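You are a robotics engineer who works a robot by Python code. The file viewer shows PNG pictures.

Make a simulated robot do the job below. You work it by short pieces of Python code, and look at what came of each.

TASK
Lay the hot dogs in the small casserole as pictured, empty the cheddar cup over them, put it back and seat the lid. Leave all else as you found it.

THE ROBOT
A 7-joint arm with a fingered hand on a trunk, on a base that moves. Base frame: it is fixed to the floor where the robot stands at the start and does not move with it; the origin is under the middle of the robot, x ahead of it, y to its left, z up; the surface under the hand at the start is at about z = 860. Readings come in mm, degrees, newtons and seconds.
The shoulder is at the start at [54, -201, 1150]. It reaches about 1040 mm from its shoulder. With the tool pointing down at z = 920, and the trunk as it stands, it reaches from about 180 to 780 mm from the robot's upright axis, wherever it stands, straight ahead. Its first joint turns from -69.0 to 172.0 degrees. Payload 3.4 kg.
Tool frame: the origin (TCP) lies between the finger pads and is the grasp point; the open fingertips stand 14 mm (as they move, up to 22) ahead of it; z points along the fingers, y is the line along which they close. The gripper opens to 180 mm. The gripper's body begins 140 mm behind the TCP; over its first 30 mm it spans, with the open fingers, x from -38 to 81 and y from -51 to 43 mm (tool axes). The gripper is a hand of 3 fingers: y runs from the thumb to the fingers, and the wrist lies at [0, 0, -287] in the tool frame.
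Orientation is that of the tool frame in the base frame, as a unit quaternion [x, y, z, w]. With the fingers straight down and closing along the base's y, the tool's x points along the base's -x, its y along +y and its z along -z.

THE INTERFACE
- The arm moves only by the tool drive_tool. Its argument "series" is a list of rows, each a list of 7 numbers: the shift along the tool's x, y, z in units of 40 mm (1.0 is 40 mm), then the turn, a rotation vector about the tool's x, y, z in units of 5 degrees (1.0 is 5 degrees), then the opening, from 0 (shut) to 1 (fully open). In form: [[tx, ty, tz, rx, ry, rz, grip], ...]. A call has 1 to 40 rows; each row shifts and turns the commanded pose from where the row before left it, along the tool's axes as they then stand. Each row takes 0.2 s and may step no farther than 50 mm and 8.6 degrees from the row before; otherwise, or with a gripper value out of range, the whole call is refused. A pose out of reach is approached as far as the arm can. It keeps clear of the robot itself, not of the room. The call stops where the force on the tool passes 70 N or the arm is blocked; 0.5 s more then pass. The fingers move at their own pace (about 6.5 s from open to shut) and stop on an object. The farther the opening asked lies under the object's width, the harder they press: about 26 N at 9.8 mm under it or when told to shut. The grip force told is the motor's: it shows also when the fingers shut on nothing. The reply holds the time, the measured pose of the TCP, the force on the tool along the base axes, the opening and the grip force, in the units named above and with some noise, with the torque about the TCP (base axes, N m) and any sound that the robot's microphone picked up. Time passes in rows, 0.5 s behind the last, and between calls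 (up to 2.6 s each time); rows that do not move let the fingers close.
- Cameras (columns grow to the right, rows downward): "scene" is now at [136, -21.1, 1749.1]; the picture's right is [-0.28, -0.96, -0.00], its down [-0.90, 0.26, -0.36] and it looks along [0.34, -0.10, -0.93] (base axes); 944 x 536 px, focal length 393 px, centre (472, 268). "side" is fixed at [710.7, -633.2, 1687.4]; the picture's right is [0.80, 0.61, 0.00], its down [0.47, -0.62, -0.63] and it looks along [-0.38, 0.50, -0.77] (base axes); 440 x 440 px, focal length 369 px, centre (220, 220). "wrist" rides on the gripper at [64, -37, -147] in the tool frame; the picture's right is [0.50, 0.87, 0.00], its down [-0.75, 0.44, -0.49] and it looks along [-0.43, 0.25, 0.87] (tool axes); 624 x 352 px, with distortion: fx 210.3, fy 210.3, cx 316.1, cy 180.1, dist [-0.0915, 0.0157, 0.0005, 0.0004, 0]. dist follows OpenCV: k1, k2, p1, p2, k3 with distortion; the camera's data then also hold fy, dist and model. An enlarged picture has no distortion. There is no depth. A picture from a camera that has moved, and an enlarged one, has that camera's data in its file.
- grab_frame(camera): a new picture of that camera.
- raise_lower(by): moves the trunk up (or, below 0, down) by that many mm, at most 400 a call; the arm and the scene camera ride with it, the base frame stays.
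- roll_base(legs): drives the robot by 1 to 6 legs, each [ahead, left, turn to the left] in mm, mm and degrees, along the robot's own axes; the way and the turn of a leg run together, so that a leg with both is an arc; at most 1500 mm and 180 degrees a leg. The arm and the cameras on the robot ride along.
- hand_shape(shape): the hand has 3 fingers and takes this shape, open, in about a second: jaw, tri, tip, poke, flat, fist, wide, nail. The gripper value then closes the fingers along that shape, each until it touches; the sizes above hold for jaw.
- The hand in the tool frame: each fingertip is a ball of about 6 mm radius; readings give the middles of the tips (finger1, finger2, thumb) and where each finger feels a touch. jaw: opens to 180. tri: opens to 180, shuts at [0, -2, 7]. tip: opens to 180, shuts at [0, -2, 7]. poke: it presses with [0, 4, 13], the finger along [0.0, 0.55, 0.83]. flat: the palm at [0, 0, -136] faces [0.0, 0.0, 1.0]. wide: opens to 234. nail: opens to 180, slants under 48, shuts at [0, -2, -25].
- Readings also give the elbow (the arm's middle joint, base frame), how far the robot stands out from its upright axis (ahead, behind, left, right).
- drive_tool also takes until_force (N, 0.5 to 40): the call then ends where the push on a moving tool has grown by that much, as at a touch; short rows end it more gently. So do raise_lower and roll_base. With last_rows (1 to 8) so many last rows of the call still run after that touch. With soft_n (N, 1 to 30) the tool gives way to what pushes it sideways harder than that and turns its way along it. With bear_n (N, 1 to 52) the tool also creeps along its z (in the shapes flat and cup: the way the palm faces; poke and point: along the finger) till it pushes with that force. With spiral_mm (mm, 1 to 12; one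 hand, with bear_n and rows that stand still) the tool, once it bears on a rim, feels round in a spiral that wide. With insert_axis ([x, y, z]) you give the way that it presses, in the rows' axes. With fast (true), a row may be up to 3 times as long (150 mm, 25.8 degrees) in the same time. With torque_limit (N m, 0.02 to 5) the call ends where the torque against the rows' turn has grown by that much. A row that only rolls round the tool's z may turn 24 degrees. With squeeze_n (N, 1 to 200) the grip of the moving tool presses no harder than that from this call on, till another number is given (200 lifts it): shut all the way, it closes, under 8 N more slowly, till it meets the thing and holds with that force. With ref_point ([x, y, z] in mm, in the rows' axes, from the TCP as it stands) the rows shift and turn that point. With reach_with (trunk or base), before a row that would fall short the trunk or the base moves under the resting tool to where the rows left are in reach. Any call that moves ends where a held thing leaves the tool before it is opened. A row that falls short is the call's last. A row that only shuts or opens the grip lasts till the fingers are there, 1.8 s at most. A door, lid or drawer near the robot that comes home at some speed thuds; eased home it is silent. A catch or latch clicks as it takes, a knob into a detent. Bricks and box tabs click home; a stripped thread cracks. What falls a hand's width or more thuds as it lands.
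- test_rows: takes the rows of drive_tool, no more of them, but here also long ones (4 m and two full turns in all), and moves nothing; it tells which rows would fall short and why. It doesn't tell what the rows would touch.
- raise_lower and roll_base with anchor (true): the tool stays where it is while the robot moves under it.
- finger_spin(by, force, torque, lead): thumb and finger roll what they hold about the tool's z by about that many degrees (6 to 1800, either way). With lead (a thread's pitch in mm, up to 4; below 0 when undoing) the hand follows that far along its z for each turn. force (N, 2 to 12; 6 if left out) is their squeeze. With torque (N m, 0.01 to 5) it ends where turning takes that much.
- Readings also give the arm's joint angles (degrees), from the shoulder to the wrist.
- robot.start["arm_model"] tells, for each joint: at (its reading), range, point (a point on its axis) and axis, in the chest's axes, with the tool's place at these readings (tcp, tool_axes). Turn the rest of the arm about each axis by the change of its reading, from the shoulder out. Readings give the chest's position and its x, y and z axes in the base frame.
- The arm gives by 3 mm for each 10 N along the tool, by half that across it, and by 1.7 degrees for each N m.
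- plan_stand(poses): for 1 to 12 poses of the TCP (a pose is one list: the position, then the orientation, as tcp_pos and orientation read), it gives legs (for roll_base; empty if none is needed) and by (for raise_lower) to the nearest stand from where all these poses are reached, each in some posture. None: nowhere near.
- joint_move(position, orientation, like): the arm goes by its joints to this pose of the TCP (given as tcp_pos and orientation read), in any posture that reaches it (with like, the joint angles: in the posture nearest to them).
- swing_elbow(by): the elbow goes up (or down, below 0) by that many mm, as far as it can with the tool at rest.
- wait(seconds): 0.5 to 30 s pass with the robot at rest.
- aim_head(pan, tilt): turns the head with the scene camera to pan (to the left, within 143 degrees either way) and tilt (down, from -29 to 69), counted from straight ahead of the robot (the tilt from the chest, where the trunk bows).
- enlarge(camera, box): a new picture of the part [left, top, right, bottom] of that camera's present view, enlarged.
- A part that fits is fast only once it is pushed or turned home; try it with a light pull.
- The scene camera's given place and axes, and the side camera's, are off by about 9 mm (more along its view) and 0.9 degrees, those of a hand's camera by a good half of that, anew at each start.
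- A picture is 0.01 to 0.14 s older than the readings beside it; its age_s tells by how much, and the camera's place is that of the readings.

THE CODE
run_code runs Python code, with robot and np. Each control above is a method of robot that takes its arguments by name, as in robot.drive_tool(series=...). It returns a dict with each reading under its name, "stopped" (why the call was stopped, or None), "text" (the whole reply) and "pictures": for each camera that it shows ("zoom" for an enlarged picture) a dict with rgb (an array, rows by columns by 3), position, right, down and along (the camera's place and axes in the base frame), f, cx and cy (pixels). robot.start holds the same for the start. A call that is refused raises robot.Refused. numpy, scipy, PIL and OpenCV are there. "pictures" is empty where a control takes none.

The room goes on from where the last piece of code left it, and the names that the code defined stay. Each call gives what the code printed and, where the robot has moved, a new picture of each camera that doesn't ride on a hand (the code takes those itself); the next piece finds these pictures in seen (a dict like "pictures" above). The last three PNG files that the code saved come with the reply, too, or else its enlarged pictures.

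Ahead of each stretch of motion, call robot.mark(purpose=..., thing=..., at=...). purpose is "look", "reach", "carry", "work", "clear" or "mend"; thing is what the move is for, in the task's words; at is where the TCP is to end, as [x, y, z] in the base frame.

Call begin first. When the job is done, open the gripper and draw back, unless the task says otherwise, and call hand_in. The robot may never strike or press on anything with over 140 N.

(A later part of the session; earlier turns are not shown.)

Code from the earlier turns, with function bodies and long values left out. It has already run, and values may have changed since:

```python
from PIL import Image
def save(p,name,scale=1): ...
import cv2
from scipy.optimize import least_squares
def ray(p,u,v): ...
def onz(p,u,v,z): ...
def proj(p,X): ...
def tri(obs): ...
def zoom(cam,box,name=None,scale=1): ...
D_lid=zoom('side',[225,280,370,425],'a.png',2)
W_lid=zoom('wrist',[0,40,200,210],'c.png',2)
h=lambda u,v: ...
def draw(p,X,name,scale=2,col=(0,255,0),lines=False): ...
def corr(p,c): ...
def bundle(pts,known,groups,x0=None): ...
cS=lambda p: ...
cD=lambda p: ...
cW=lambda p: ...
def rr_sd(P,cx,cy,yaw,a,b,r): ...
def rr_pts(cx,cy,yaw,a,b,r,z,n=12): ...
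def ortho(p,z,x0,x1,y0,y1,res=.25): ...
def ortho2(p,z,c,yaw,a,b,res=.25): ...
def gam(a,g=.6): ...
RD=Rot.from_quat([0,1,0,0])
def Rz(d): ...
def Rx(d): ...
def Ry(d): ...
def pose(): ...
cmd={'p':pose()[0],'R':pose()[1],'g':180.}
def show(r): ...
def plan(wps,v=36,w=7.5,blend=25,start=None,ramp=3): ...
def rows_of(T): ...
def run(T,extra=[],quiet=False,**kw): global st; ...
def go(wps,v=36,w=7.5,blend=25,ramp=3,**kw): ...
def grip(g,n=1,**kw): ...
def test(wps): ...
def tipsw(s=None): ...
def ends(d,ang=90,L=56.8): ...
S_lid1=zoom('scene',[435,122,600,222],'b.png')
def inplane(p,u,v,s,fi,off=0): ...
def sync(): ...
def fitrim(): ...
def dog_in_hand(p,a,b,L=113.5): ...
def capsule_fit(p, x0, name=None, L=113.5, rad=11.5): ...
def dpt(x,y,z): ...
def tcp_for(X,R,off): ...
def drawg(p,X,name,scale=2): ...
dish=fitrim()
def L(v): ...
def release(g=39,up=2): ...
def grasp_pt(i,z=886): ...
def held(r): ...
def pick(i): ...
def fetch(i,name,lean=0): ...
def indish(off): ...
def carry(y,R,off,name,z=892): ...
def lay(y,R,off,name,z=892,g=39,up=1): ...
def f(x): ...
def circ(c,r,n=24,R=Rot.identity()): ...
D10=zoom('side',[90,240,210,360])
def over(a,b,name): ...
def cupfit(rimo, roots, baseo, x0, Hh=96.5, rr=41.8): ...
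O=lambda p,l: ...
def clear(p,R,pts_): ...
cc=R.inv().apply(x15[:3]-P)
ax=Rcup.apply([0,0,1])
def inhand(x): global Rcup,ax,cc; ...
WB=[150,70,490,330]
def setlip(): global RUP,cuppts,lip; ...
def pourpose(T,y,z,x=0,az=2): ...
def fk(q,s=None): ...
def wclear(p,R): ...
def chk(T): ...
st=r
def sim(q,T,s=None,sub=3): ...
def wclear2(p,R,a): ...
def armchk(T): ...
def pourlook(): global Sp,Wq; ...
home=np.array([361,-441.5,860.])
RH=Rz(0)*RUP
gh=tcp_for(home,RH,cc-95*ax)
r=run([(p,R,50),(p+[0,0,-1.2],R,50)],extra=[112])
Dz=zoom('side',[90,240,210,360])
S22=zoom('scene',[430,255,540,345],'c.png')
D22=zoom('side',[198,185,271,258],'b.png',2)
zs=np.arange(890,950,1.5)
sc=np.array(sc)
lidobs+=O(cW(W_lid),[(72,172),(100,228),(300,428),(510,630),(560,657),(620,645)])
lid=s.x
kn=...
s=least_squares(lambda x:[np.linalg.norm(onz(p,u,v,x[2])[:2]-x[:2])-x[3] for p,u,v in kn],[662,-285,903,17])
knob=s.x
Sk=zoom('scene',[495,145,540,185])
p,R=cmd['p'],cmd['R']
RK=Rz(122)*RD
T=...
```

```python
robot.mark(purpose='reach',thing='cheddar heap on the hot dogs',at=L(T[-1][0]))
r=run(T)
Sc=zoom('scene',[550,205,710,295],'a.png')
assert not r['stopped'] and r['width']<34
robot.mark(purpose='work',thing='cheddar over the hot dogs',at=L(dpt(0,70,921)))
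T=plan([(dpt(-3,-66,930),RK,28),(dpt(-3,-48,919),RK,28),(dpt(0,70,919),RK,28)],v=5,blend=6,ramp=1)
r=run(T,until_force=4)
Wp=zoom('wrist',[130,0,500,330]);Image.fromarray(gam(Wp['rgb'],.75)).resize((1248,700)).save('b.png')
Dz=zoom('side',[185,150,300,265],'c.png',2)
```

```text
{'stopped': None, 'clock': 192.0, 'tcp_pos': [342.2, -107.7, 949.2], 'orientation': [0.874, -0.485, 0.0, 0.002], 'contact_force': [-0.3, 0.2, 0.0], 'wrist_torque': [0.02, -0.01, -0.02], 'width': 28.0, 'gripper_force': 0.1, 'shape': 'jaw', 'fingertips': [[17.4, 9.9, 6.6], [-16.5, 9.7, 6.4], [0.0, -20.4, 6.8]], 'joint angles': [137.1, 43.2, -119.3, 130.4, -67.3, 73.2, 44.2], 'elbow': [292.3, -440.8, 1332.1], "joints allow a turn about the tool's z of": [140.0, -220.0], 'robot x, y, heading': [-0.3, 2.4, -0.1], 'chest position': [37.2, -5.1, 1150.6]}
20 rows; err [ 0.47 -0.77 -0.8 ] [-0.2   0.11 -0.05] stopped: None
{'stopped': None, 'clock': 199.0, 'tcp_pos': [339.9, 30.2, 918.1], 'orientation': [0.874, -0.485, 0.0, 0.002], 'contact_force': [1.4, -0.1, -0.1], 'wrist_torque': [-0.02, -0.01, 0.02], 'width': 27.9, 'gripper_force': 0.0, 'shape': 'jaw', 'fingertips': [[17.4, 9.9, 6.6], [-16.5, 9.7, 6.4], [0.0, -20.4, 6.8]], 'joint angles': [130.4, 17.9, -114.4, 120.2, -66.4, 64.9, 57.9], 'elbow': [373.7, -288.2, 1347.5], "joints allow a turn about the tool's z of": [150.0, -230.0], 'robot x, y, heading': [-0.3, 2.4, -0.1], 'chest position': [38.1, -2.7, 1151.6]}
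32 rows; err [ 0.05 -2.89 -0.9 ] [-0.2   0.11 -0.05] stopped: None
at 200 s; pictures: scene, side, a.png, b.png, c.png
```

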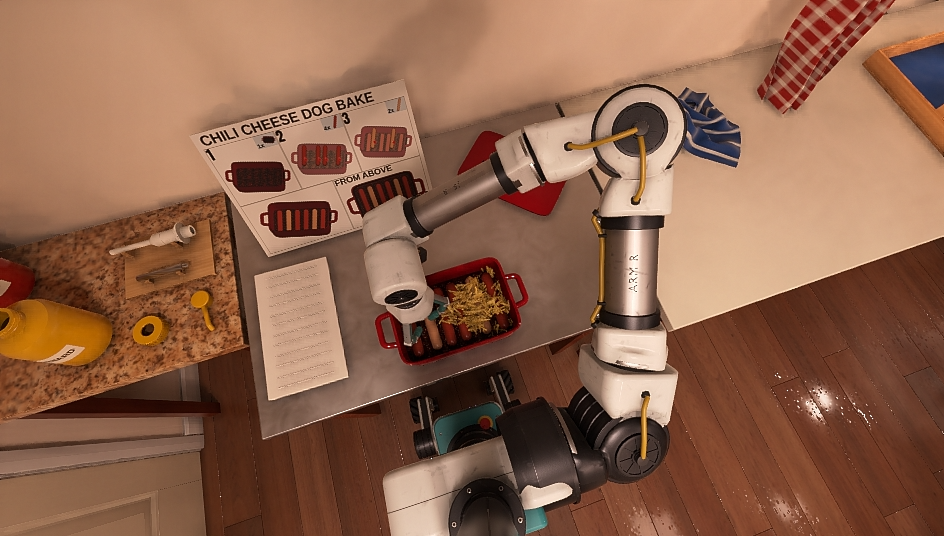

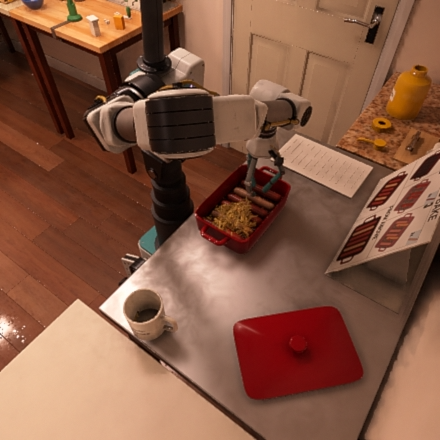

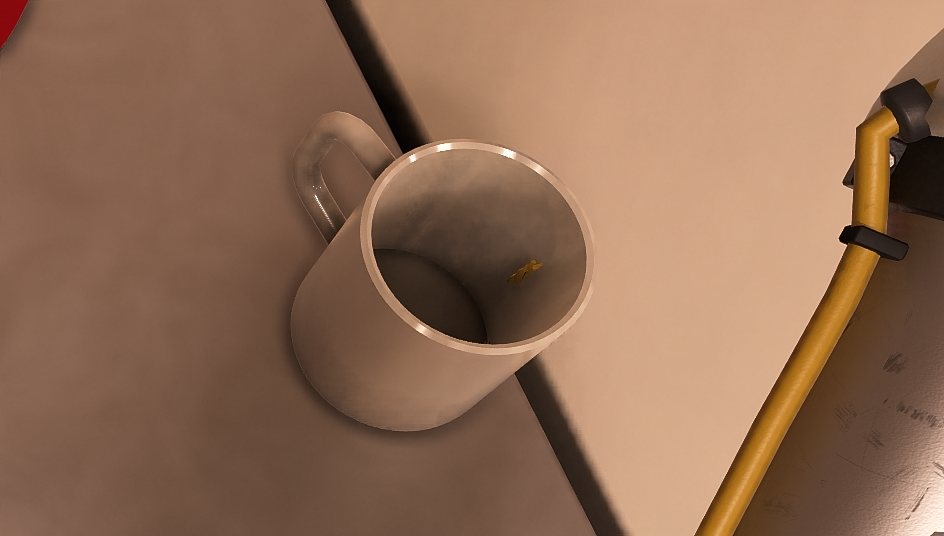

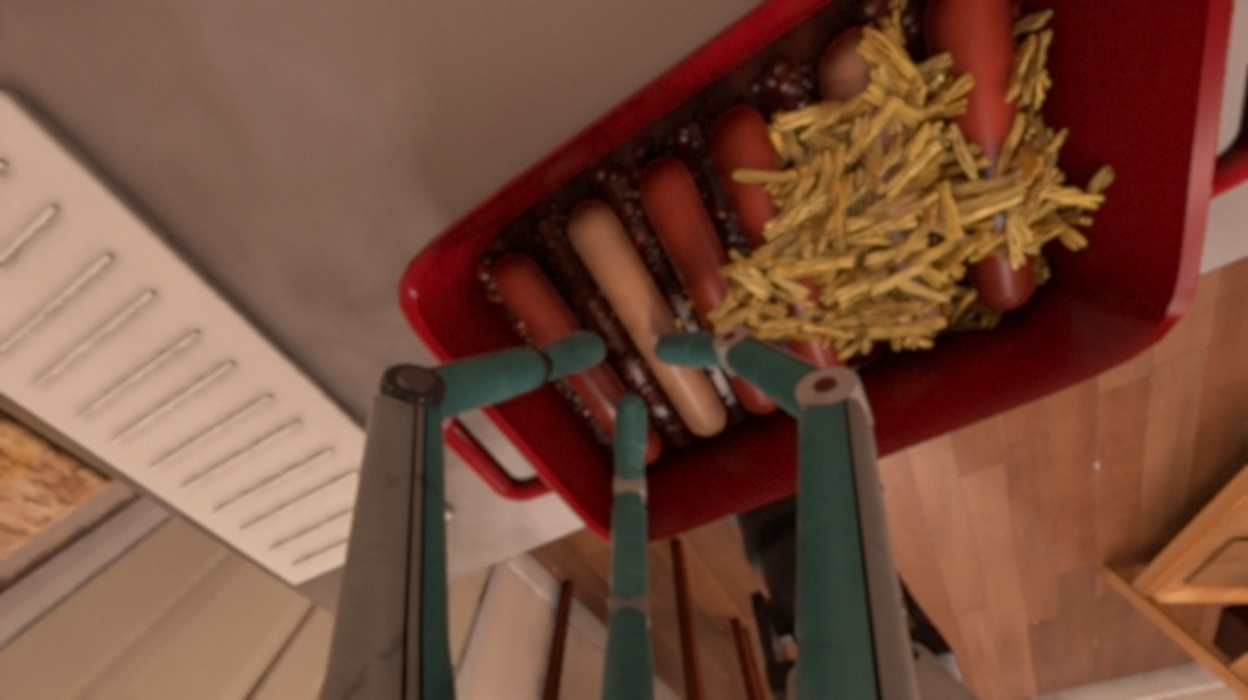

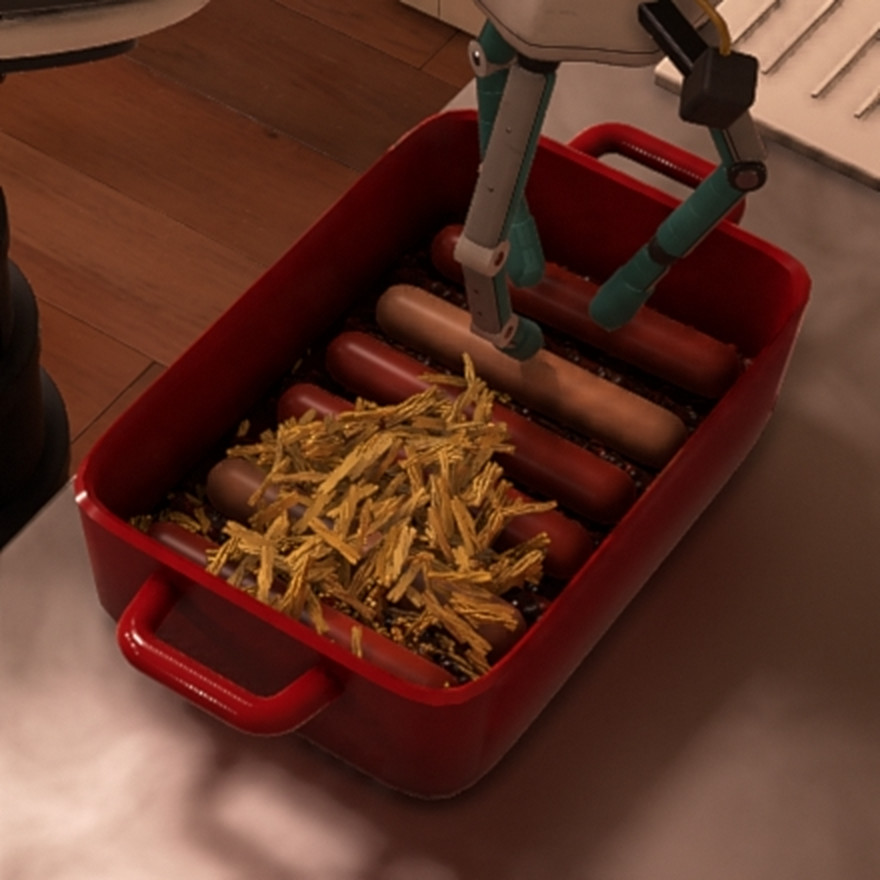

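```python
robot.mark(purpose='reach',thing='cheddar heap on the hot dogs',at=L(dpt(-3,-46,918)))
r=go([(dpt(0,50,955),RK,40),(dpt(-3,-40,962),RK,66),(dpt(-3,-46,938),RK,70)],v=25,blend=20,ramp=2,quiet=True)
r=go([(dpt(-3,-46,918),RK,70)],v=5,blend=0,ramp=1,until_force=3,quiet=True)
r=grip(6,n=2,squeeze_n=8)
assert r['width']<20,r['text']
robot.mark(purpose='carry',thing='cheddar over the hot dogs',at=L(dpt(0,74,932)))
r=go([(dpt(-3,-35,942),RK,6),(dpt(0,60,942),RK,6),(dpt(0,74,932),RK,6)],v=10,blend=10,ramp=2)
Wp=zoom('wrist',[130,0,500,330]);Image.fromarray(gam(Wp['rgb'],.75)).resize((1248,700)).save('b.png')
Dz=zoom('side',[185,150,300,265],'c.png',2)
```

```text
8 rows; err [ 0.41 -1.85 -0.6 ] [-0.04  0.16 -0.05] stopped: None
4 rows; err [-0.29 -2.05  0.2 ] [-0.04  0.16 -0.05] stopped: None
{'stopped': None, 'clock': 205.7, 'tcp_pos': [340.5, -85.0, 918.3], 'orientation': [0.874, -0.485, 0.0, 0.002], 'contact_force': [0.4, -0.1, 0.7], 'mean force': [0.08, 0.1, 0.29], 'wrist_torque': [-0.01, -0.01, -0.01], 'width': 5.0, 'gripper_force': 0.0, 'shape': 'jaw', 'fingertips': [[7.8, 5.0, 7.6], [-7.9, 5.3, 8.8], [-0.7, -9.0, 7.1]], 'joint angles': [132.3, 38.1, -119.2, 130.1, -71.4, 69.3, 49.3], 'elbow': [322.9, -415.8, 1325.0], "joints allow a turn about the tool's z of": [140.0, -220.0], 'robot x, y, heading': [-0.3, 2.4, -0.1], 'chest position': [37.4, -3.0, 1150.7]}
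2 rows; err [-0.39 -2.05  0.3 ] [-0.2   0.11 -0.05] stopped: None
{'stopped': None, 'clock': 209.7, 'tcp_pos': [341.3, 35.8, 930.7], 'orientation': [0.874, -0.485, 0.0, 0.002], 'contact_force': [0.3, -0.3, -0.7], 'wrist_torque': [0.0, -0.04, 0.02], 'width': 5.4, 'gripper_force': 0.0, 'shape': 'jaw', 'fingertips': [[9.3, 5.2, 7.6], [-7.9, 5.3, 8.8], [0.0, -9.6, 8.9]], 'joint angles': [131.5, 17.9, -113.3, 119.5, -64.5, 66.1, 57.1], 'elbow': [371.1, -290.3, 1353.4], "joints allow a turn about the tool's z of": [150.0, -240.0], 'robot x, y, heading': [-0.3, 2.4, -0.1], 'chest position': [38.5, -3.7, 1151.2]}
15 rows; err [ 1.59 -1.28 -1.3 ] [-0.2   0.11 -0.05] stopped: None
at 210 s; pictures: scene, side, b.png, c.png
```

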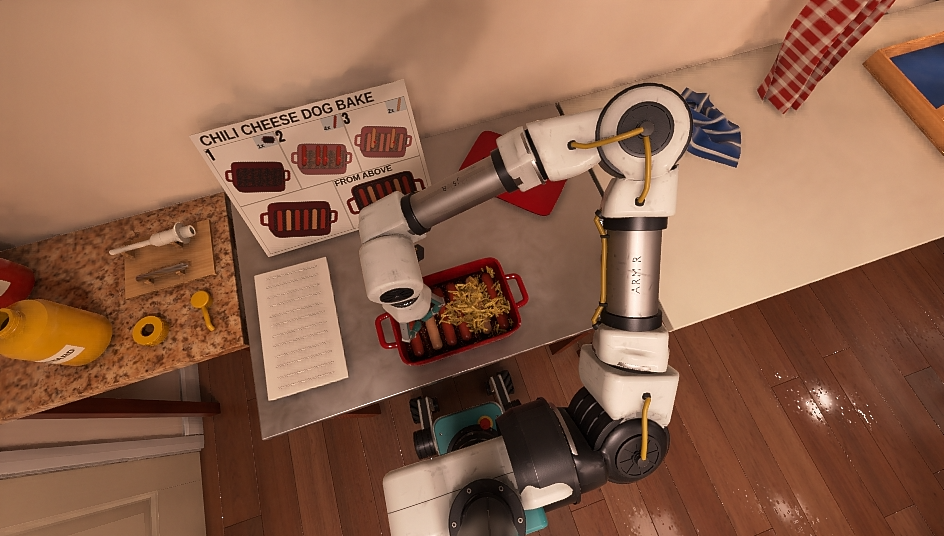

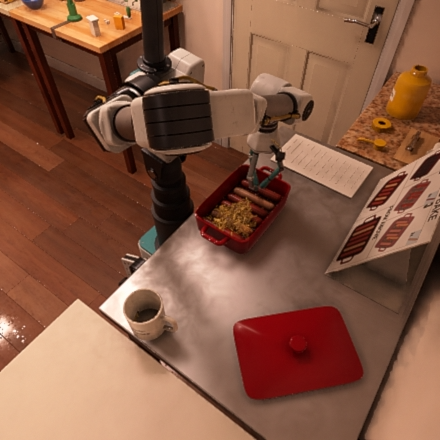

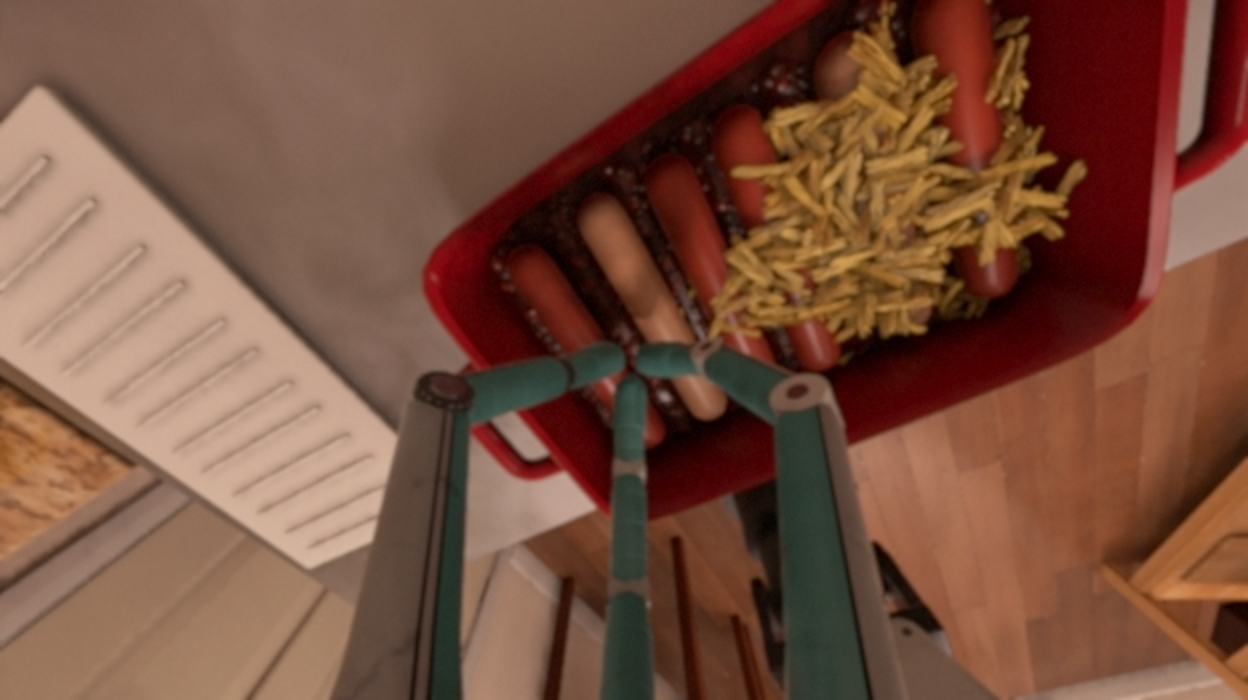

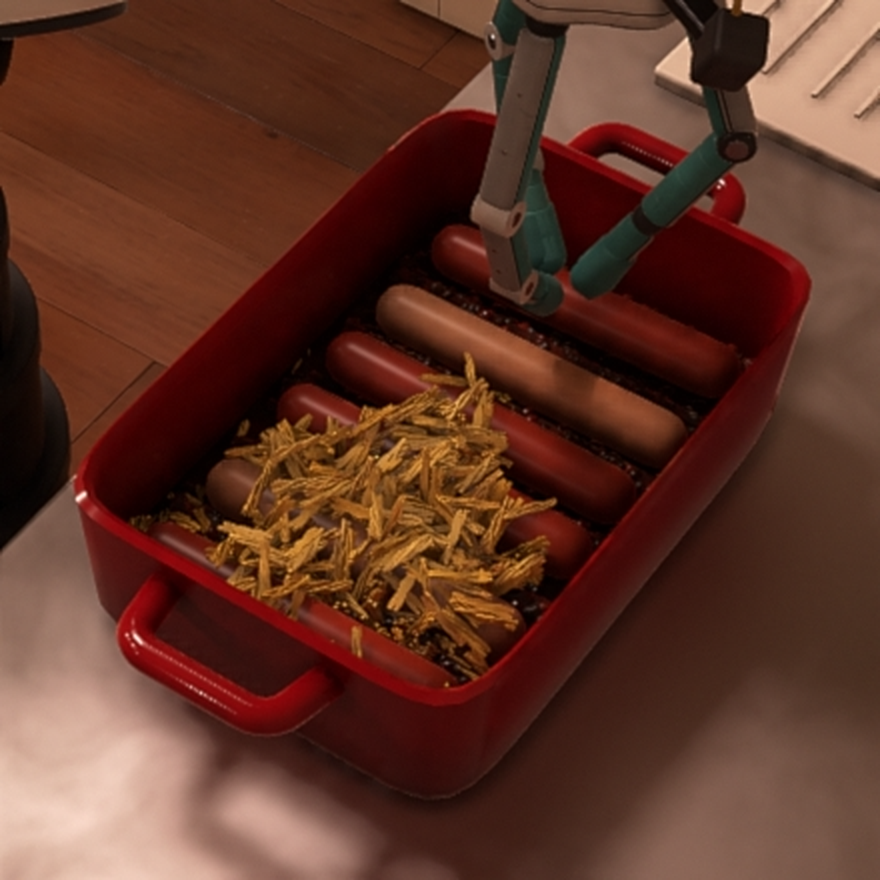

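```python
def zaxis(p,u,v,c):
    o,d=ray(p,u,v);t=((c[:2]-o[:2])@d[:2])/(d[:2]@d[:2]);return (o+t*d)[2]
print('top',zaxis(cW(W_lid),160+39.5,170+44,knob),'dome',zaxis(cW(W_lid),160+63,170+38,knob))
for u,v,rad in ((427,324,17.3),(422,357,16.5),(420,380,11)):
    o,d=ray(cS(Sk),u,v);c=knob[:2]-rad*d[:2]/np.linalg.norm(d[:2]);print(zaxis(cS(Sk),u,v,c))
K0=np.r_[knob[:2],0]
robot.mark(purpose='reach',thing='lid',at=L(K0+[0,0,896]))
p=cmd['p'];RL=Rz(122)*RD
T=plan([(p+[0,-5,45],RK,14),(p+[40,-45,70],RK,25),(K0+[-20,20,985],RL,62),(K0+[0,0,950],RL,62),(K0+[0,0,932],RL,62)],v=32,blend=25)
print(robot.test_rows(series=rows_of(T))['text'])
r=run(T)
W30=zoom('wrist',[100,0,520,352]);drawg(cW(W30),np.r_[rr_pts(*lid),circ(knob[:3],17.3),tipsw()],'a.png',2);st30=st
S30=zoom('scene',[365,245,540,375],'b.png')
D30=zoom('side',[185,150,300,265],'c.png',2)
```

```text
top 902.2725210970573 dome 883.2956703614475
904.4527398932095
892.6433241151328
876.9398794010671
every row is in reach
fingertips at the last pose, as now bent (base frame): [[664.0, -298.0, 924.0], [655.0, -284.0, 924.0], [672.0, -283.0, 924.0]]
{'stopped': None, 'clock': 214.4, 'tcp_pos': [663.9, -288.2, 931.1], 'orientation': [0.874, -0.485, -0.001, 0.002], 'contact_force': [-0.4, 0.3, -0.6], 'wrist_torque': [0.02, 0.0, 0.0], 'width': 61.0, 'gripper_force': 0.1, 'shape': 'jaw', 'fingertips': [[32.0, 17.7, 7.0], [-31.6, 18.8, 6.9], [0.0, -36.7, 6.6]], 'joint angles': [119.9, 42.0, -121.0, 68.2, -68.9, 83.2, -11.8], 'elbow': [338.3, -438.9, 1254.7], "joints allow a turn about the tool's z of": [190.0, -160.0], 'robot x, y, heading': [-0.3, 2.4, -0.1], 'chest position': [39.4, -6.0, 1150.6]}
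19 rows; err [ 1.54 -3.06 -0.9 ] [-0.14  0.21 -0.05] stopped: None
at 214 s; pictures: scene, side, a.png, b.png, c.png
```

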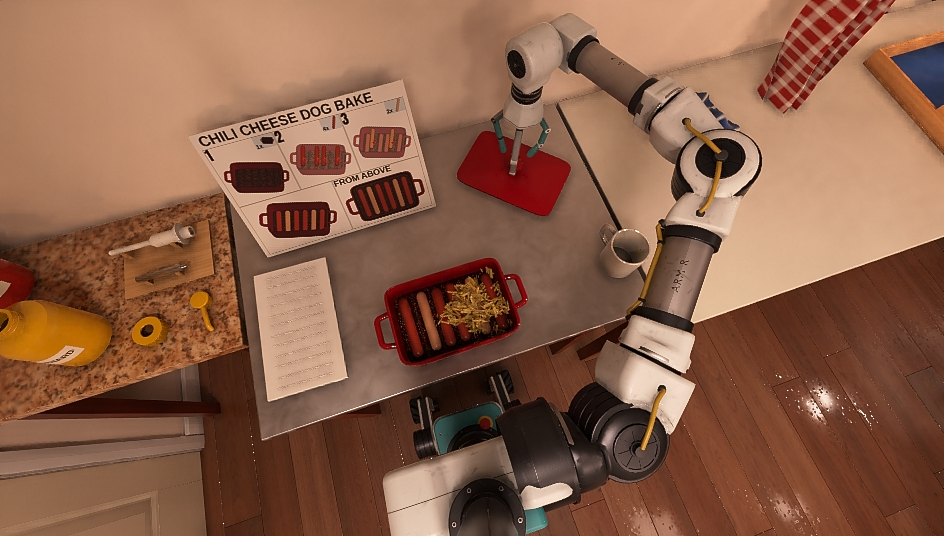

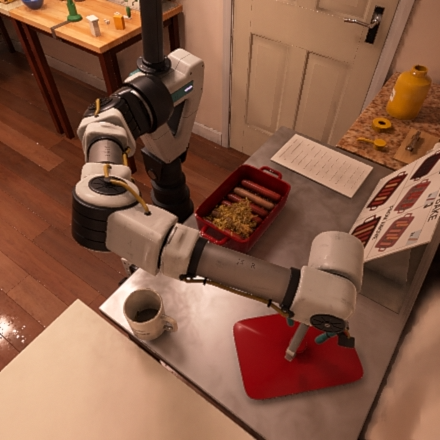

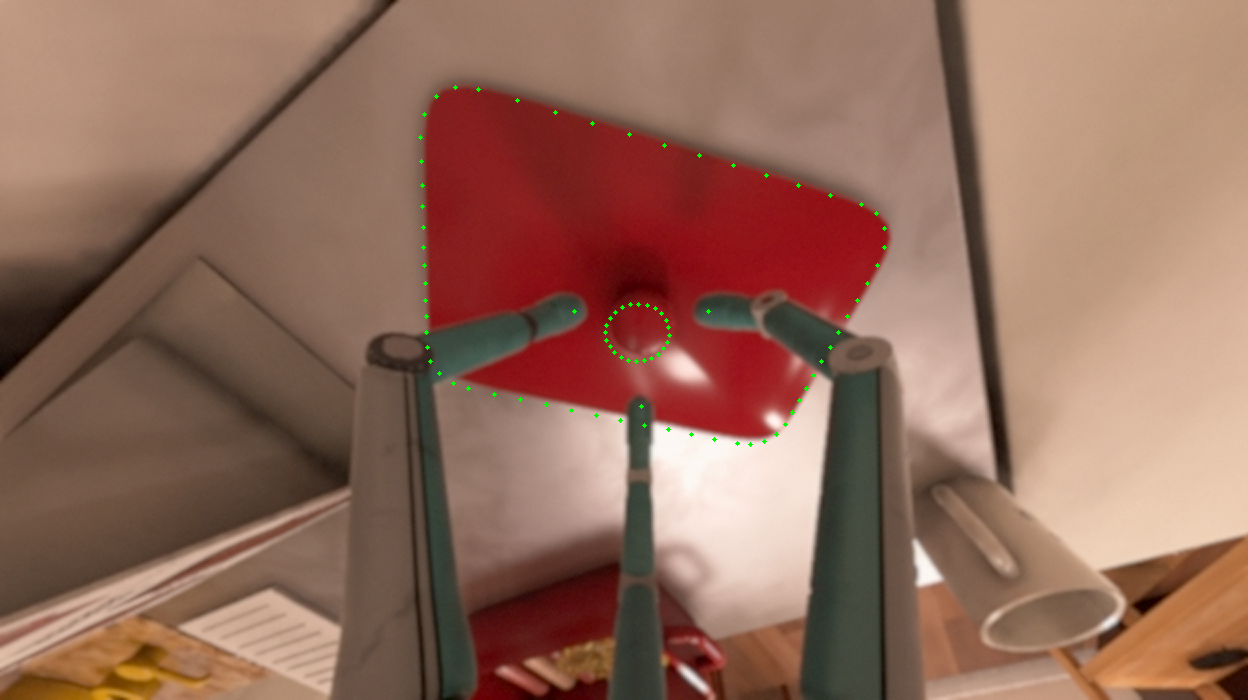

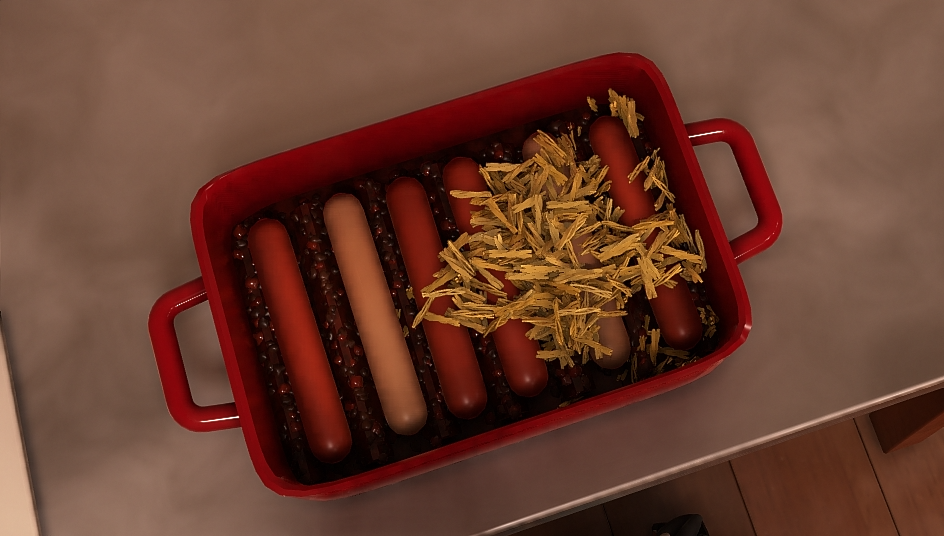

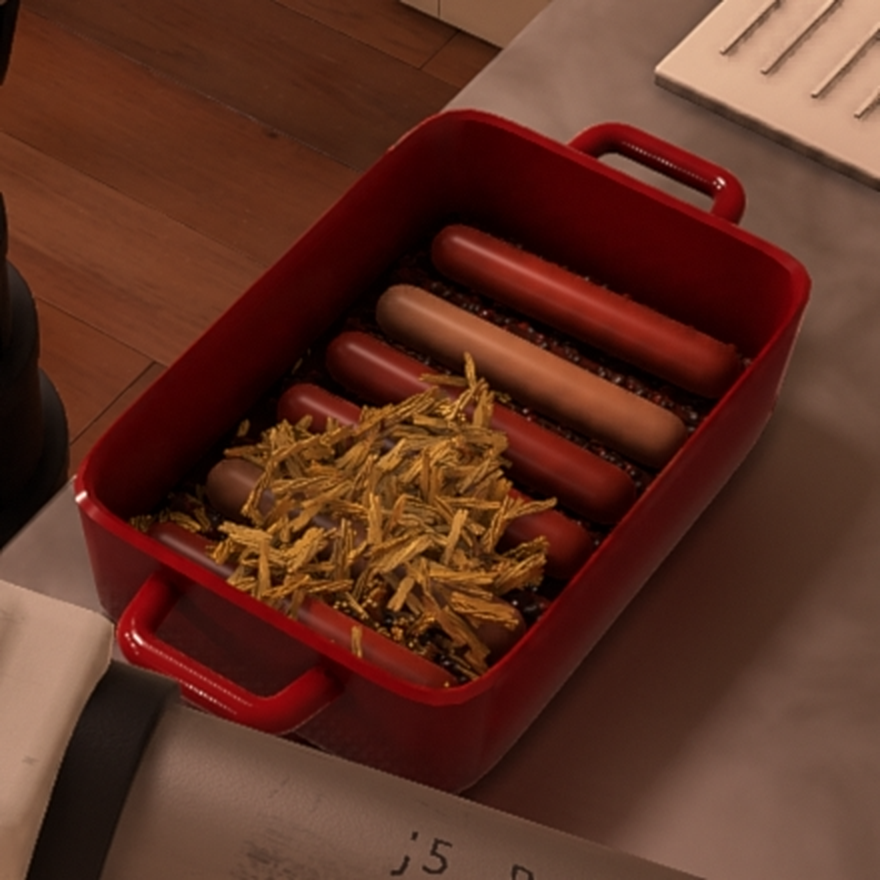

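```python
KB=[266,130,366,210]
Wk=zoom('wrist',KB);drawg(cW(Wk),np.r_[circ(knob[:3],17.3),tipsw()],'a.png',2)
print(onz(cW(W30),640/2,327/2,904))
cmd['p']=cmd['p']+[1,-2.5,-.8]
K0=np.array([663.5,-286.5,0])
r=go([(K0+[0,0,896],RL,60)],v=5,blend=0,ramp=1,until_force=2.5)
Wk2=zoom('wrist',[246,130,386,240]);drawg(cW(Wk2),np.r_[circ(K0+[0,0,904],17.3),tipsw()],'b.png',2)
Sz=zoom('scene',[480,130,550,190]);Image.fromarray(gam(Sz['rgb'],.7)).save('c.png')
```

```text
[ 665.01 -288.38  904.  ]
{'stopped': None, 'clock': 216.5, 'tcp_pos': [662.4, -285.5, 896.3], 'orientation': [0.874, -0.485, 0.0, 0.002], 'contact_force': [-0.1, 0.0, -0.8], 'wrist_torque': [0.03, -0.02, 0.0], 'width': 61.3, 'gripper_force': 0.2, 'shape': 'jaw', 'fingertips': [[32.0, 17.7, 7.0], [-32.2, 18.4, 7.4], [0.0, -36.7, 6.6]], 'joint angles': [117.0, 42.4, -121.1, 69.4, -70.2, 80.0, -10.9], 'elbow': [344.1, -437.6, 1241.1], "joints allow a turn about the tool's z of": [190.0, -160.0], 'robot x, y, heading': [-0.3, 2.4, -0.1], 'chest position': [39.4, -5.9, 1150.6]}
8 rows; err [-1.1  1.   0.3] [-0.2   0.11 -0.05] stopped: None
at 217 s; pictures: scene, side, a.png, b.png, c.png
```

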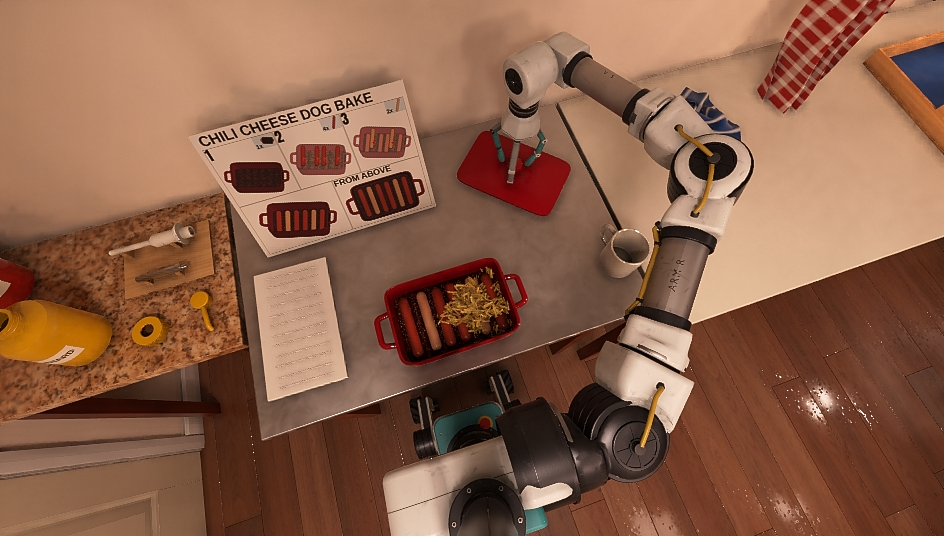

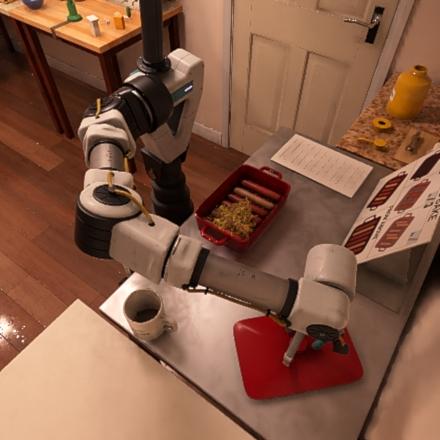

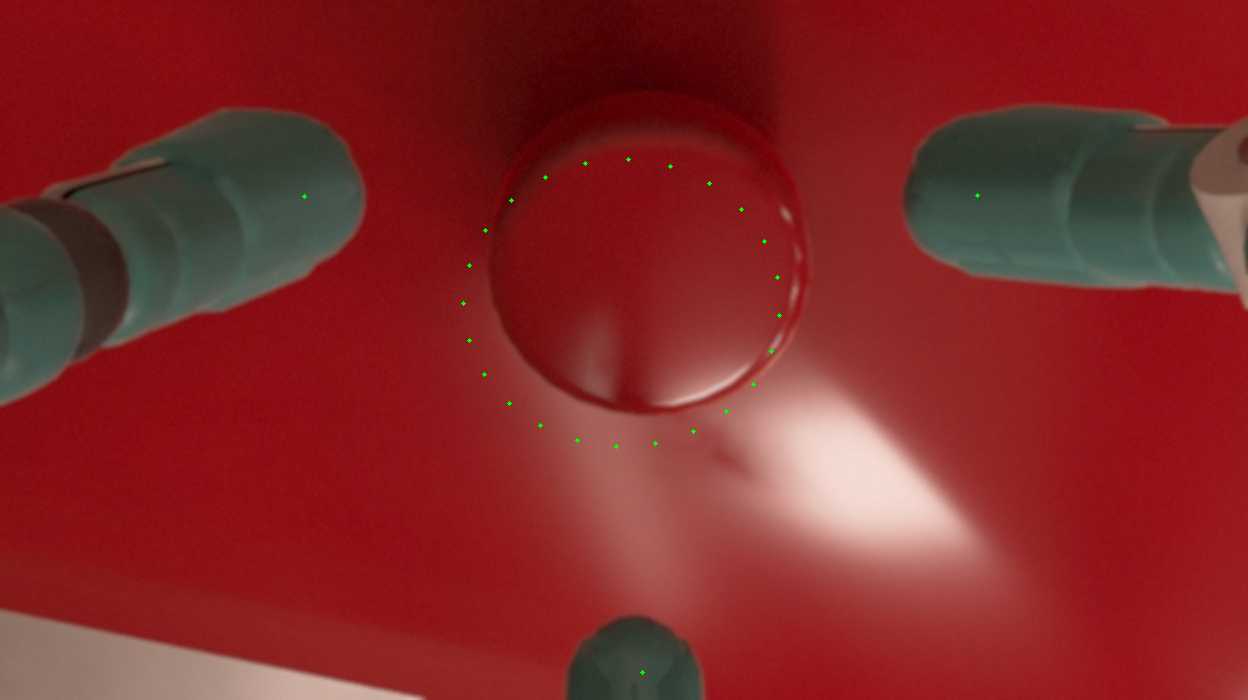

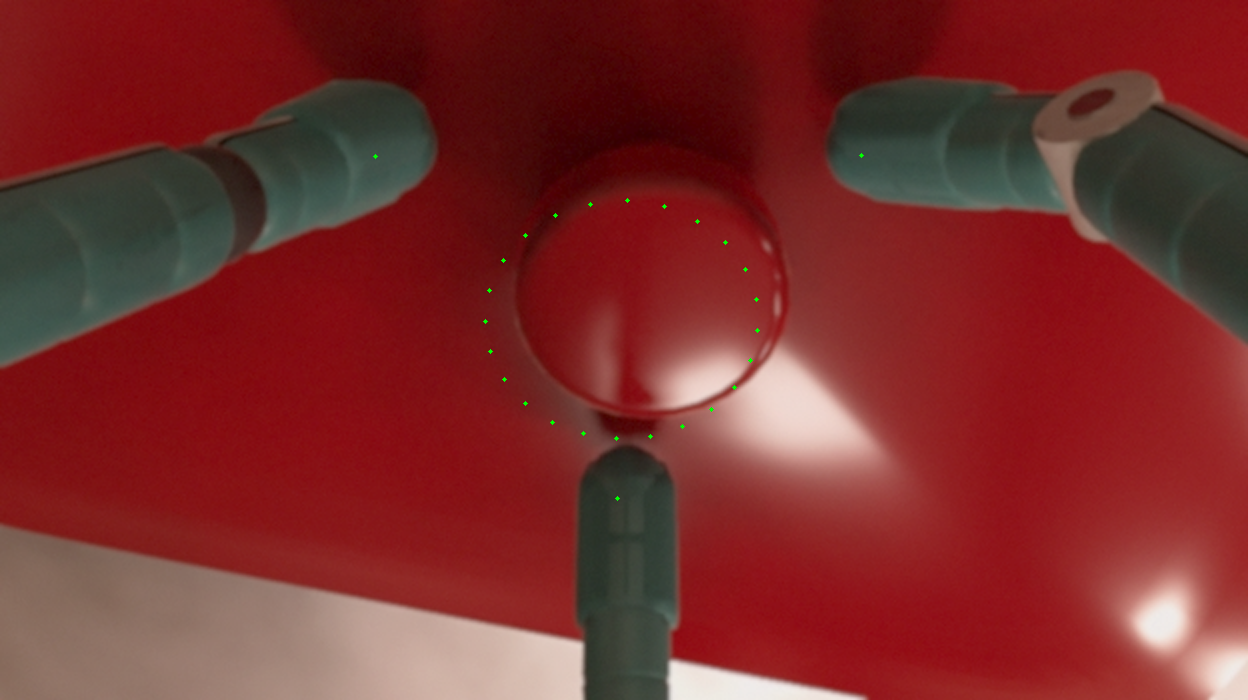

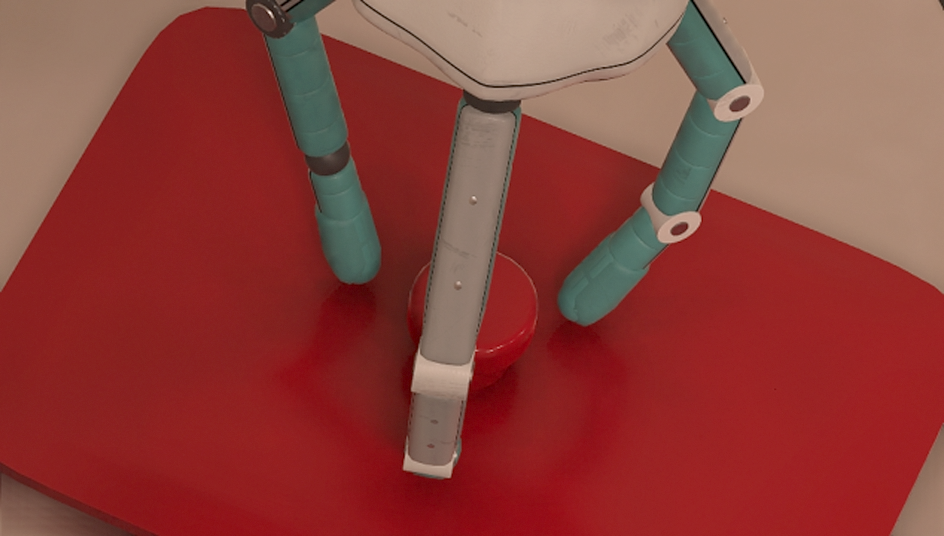

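```python
tw=tipsw();uv=proj(cS(Sz),tw);print(uv)
du=np.mean([np.array([585,299])-uv[0],np.array([352,256])-uv[2]],0);print(du)
X,e=tri([(cS(Sz),473-du[0],298-du[1]),(cW(Wk2),651/2,294/2)]);print(X,e,onz(cW(Wk2),651/2,294/2,904))
assert np.linalg.norm(X-[664,-288,902])<7
sync()
K1=np.r_[X[:2],np.clip(X[2]-8.5,893.5,896)]
p=cmd['p'];R=cmd['R']
r=run([(p,R,60),((p+K1)/2,R,55),(K1,R,50),(K1,R,45)],extra=[15],squeeze_n=22)
LB=[100,0,520,352]
W31=zoom('wrist',LB,'a.png',2);st31=st
Wk3=zoom('wrist',[246,130,386,240]);drawg(cW(Wk3),tipsw(),'b.png',2)
```

```text
[[589.09 293.29]
 [444.46 442.4 ]
 [368.64 255.43]]
[-10.37   3.14]
[ 664.63 -290.4   900.84] [0.9, 0.9] [ 665.78 -291.89  904.  ]
{'stopped': None, 'clock': 219.7, 'tcp_pos': [665.6, -292.6, 894.8], 'orientation': [0.874, -0.485, -0.001, 0.002], 'contact_force': [-0.1, 0.3, -0.3], 'mean force': [-0.07, 0.24, -0.02], 'wrist_torque': [-0.02, 0.03, 0.02], 'width': 23.6, 'gripper_force': 15.5, 'shape': 'jaw', 'fingertips': [[12.6, 7.3, 5.7], [-15.9, 10.2, 7.6], [-0.4, -15.0, 6.1]], 'touch': [[11.5, 7.0, 2.1], [-15.7, 8.8, 2.9], [-0.1, -16.2, -0.8]], 'joint angles': [116.7, 42.4, -121.1, 68.5, -70.2, 80.2, -11.7], 'elbow': [345.9, -441.4, 1238.2], "joints allow a turn about the tool's z of": [190.0, -160.0], 'robot x, y, heading': [-0.3, 2.4, -0.1], 'chest position': [40.5, -6.6, 1151.4]}
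4 rows; err [ 0.97 -2.2   1.3 ] [ 0.06  0.1  -0.  ] stopped: None
at 220 s; pictures: scene, side, a.png, b.png
```

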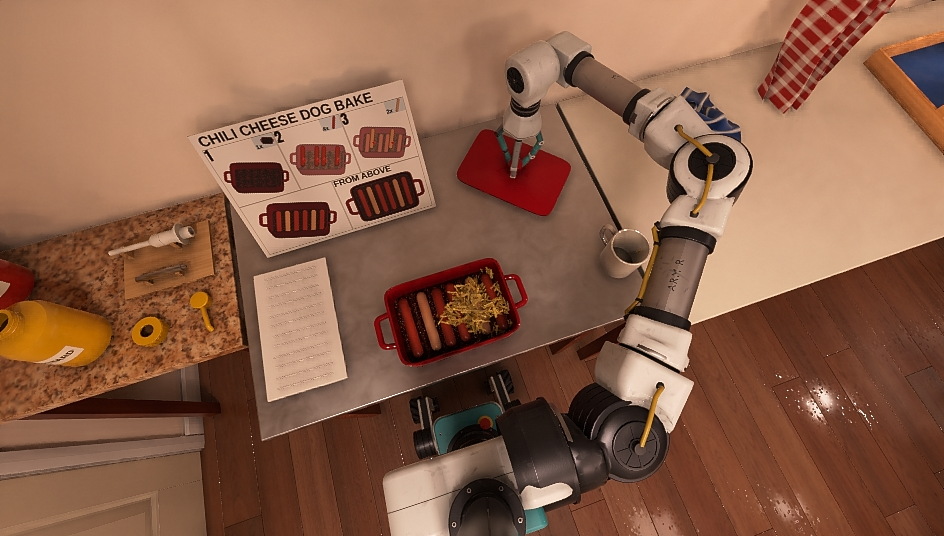

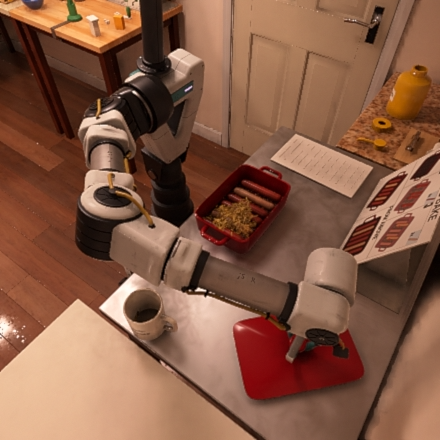

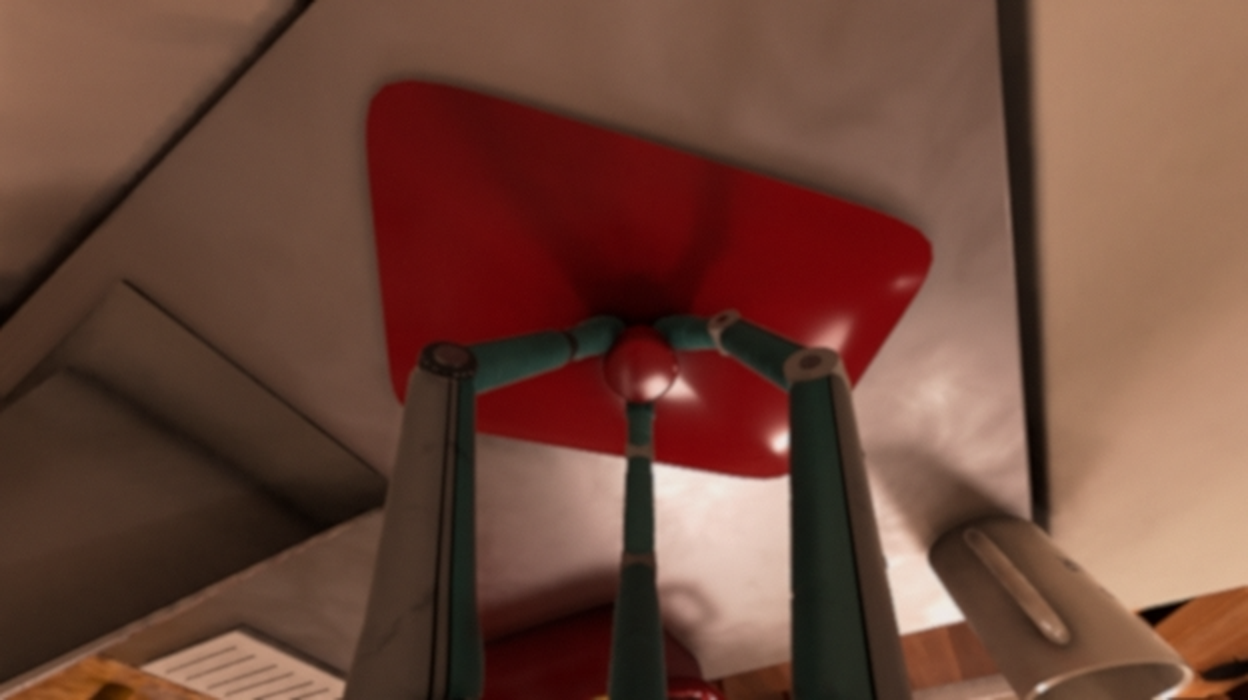

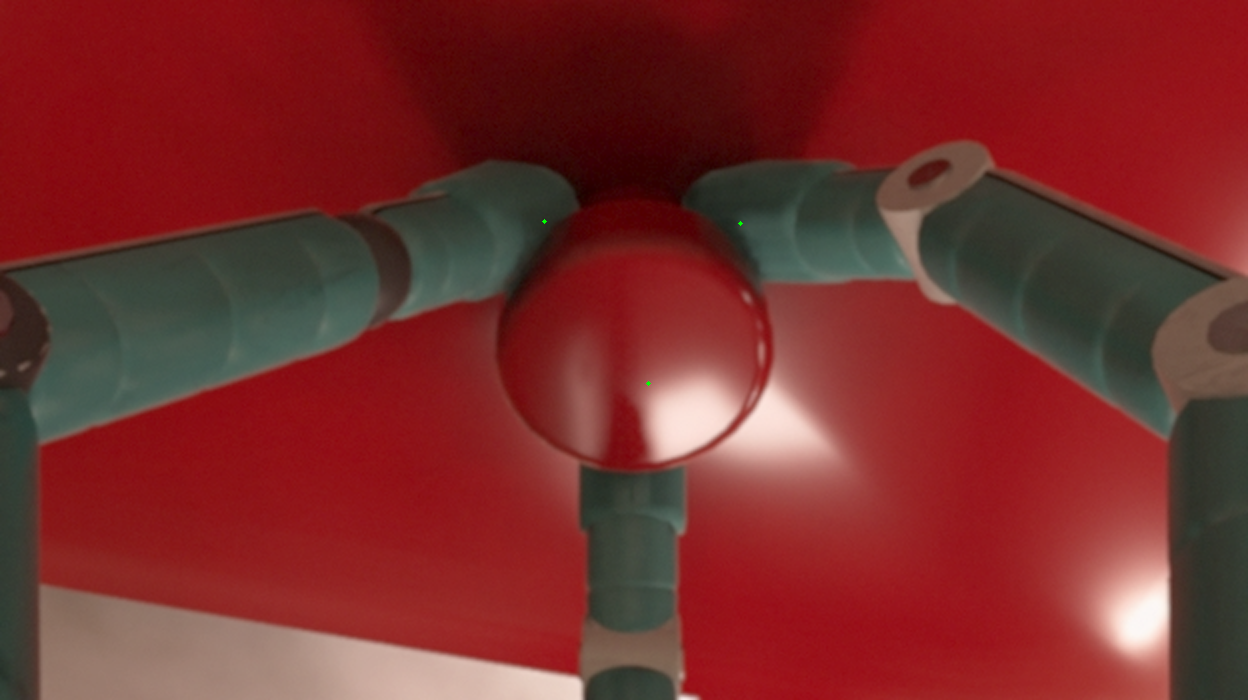

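```python
sync()
robot.mark(purpose='carry',thing='lid',at=L(dpt(0,0,960)))
p=cmd['p'];R=cmd['R']
r=go([(p+[0,0,30],R,8)],v=8,blend=0,ramp=2)
W32=zoom('wrist',LB);
def overg(a,b,name): Image.fromarray(gam(np.dstack([a['rgb'][...,1],b['rgb'][...,1],b['rgb'][...,1]]),.7)).resize((a['rgb'].shape[1]*2,a['rgb'].shape[0]*2)).save(name)
overg(W31,W32,'a.png')
```

```text
{'stopped': None, 'clock': 221.8, 'tcp_pos': [665.0, -291.8, 924.7], 'orientation': [0.874, -0.485, 0.0, 0.002], 'contact_force': [0.7, 0.0, -5.0], 'wrist_torque': [-0.01, -0.06, 0.03], 'width': 23.7, 'gripper_force': 22.5, 'shape': 'jaw', 'fingertips': [[11.4, 7.7, 6.2], [-16.3, 9.1, 6.2], [0.1, -14.6, 4.7]], 'touch': [[11.5, 8.6, 2.2], [-16.3, 9.8, 2.6], [-0.3, -15.0, 0.2]], 'joint angles': [118.8, 42.4, -120.1, 68.0, -69.8, 83.1, -12.0], 'elbow': [340.9, -437.4, 1248.4], "joints allow a turn about the tool's z of": [190.0, -160.0], 'robot x, y, heading': [-0.3, 2.4, -0.1], 'chest position': [40.6, -6.7, 1151.3]}
5 rows; err [-0.6  0.8 -0.1] [-0.06 -0.1   0.  ] stopped: None
at 222 s; pictures: scene, side, a.png
```

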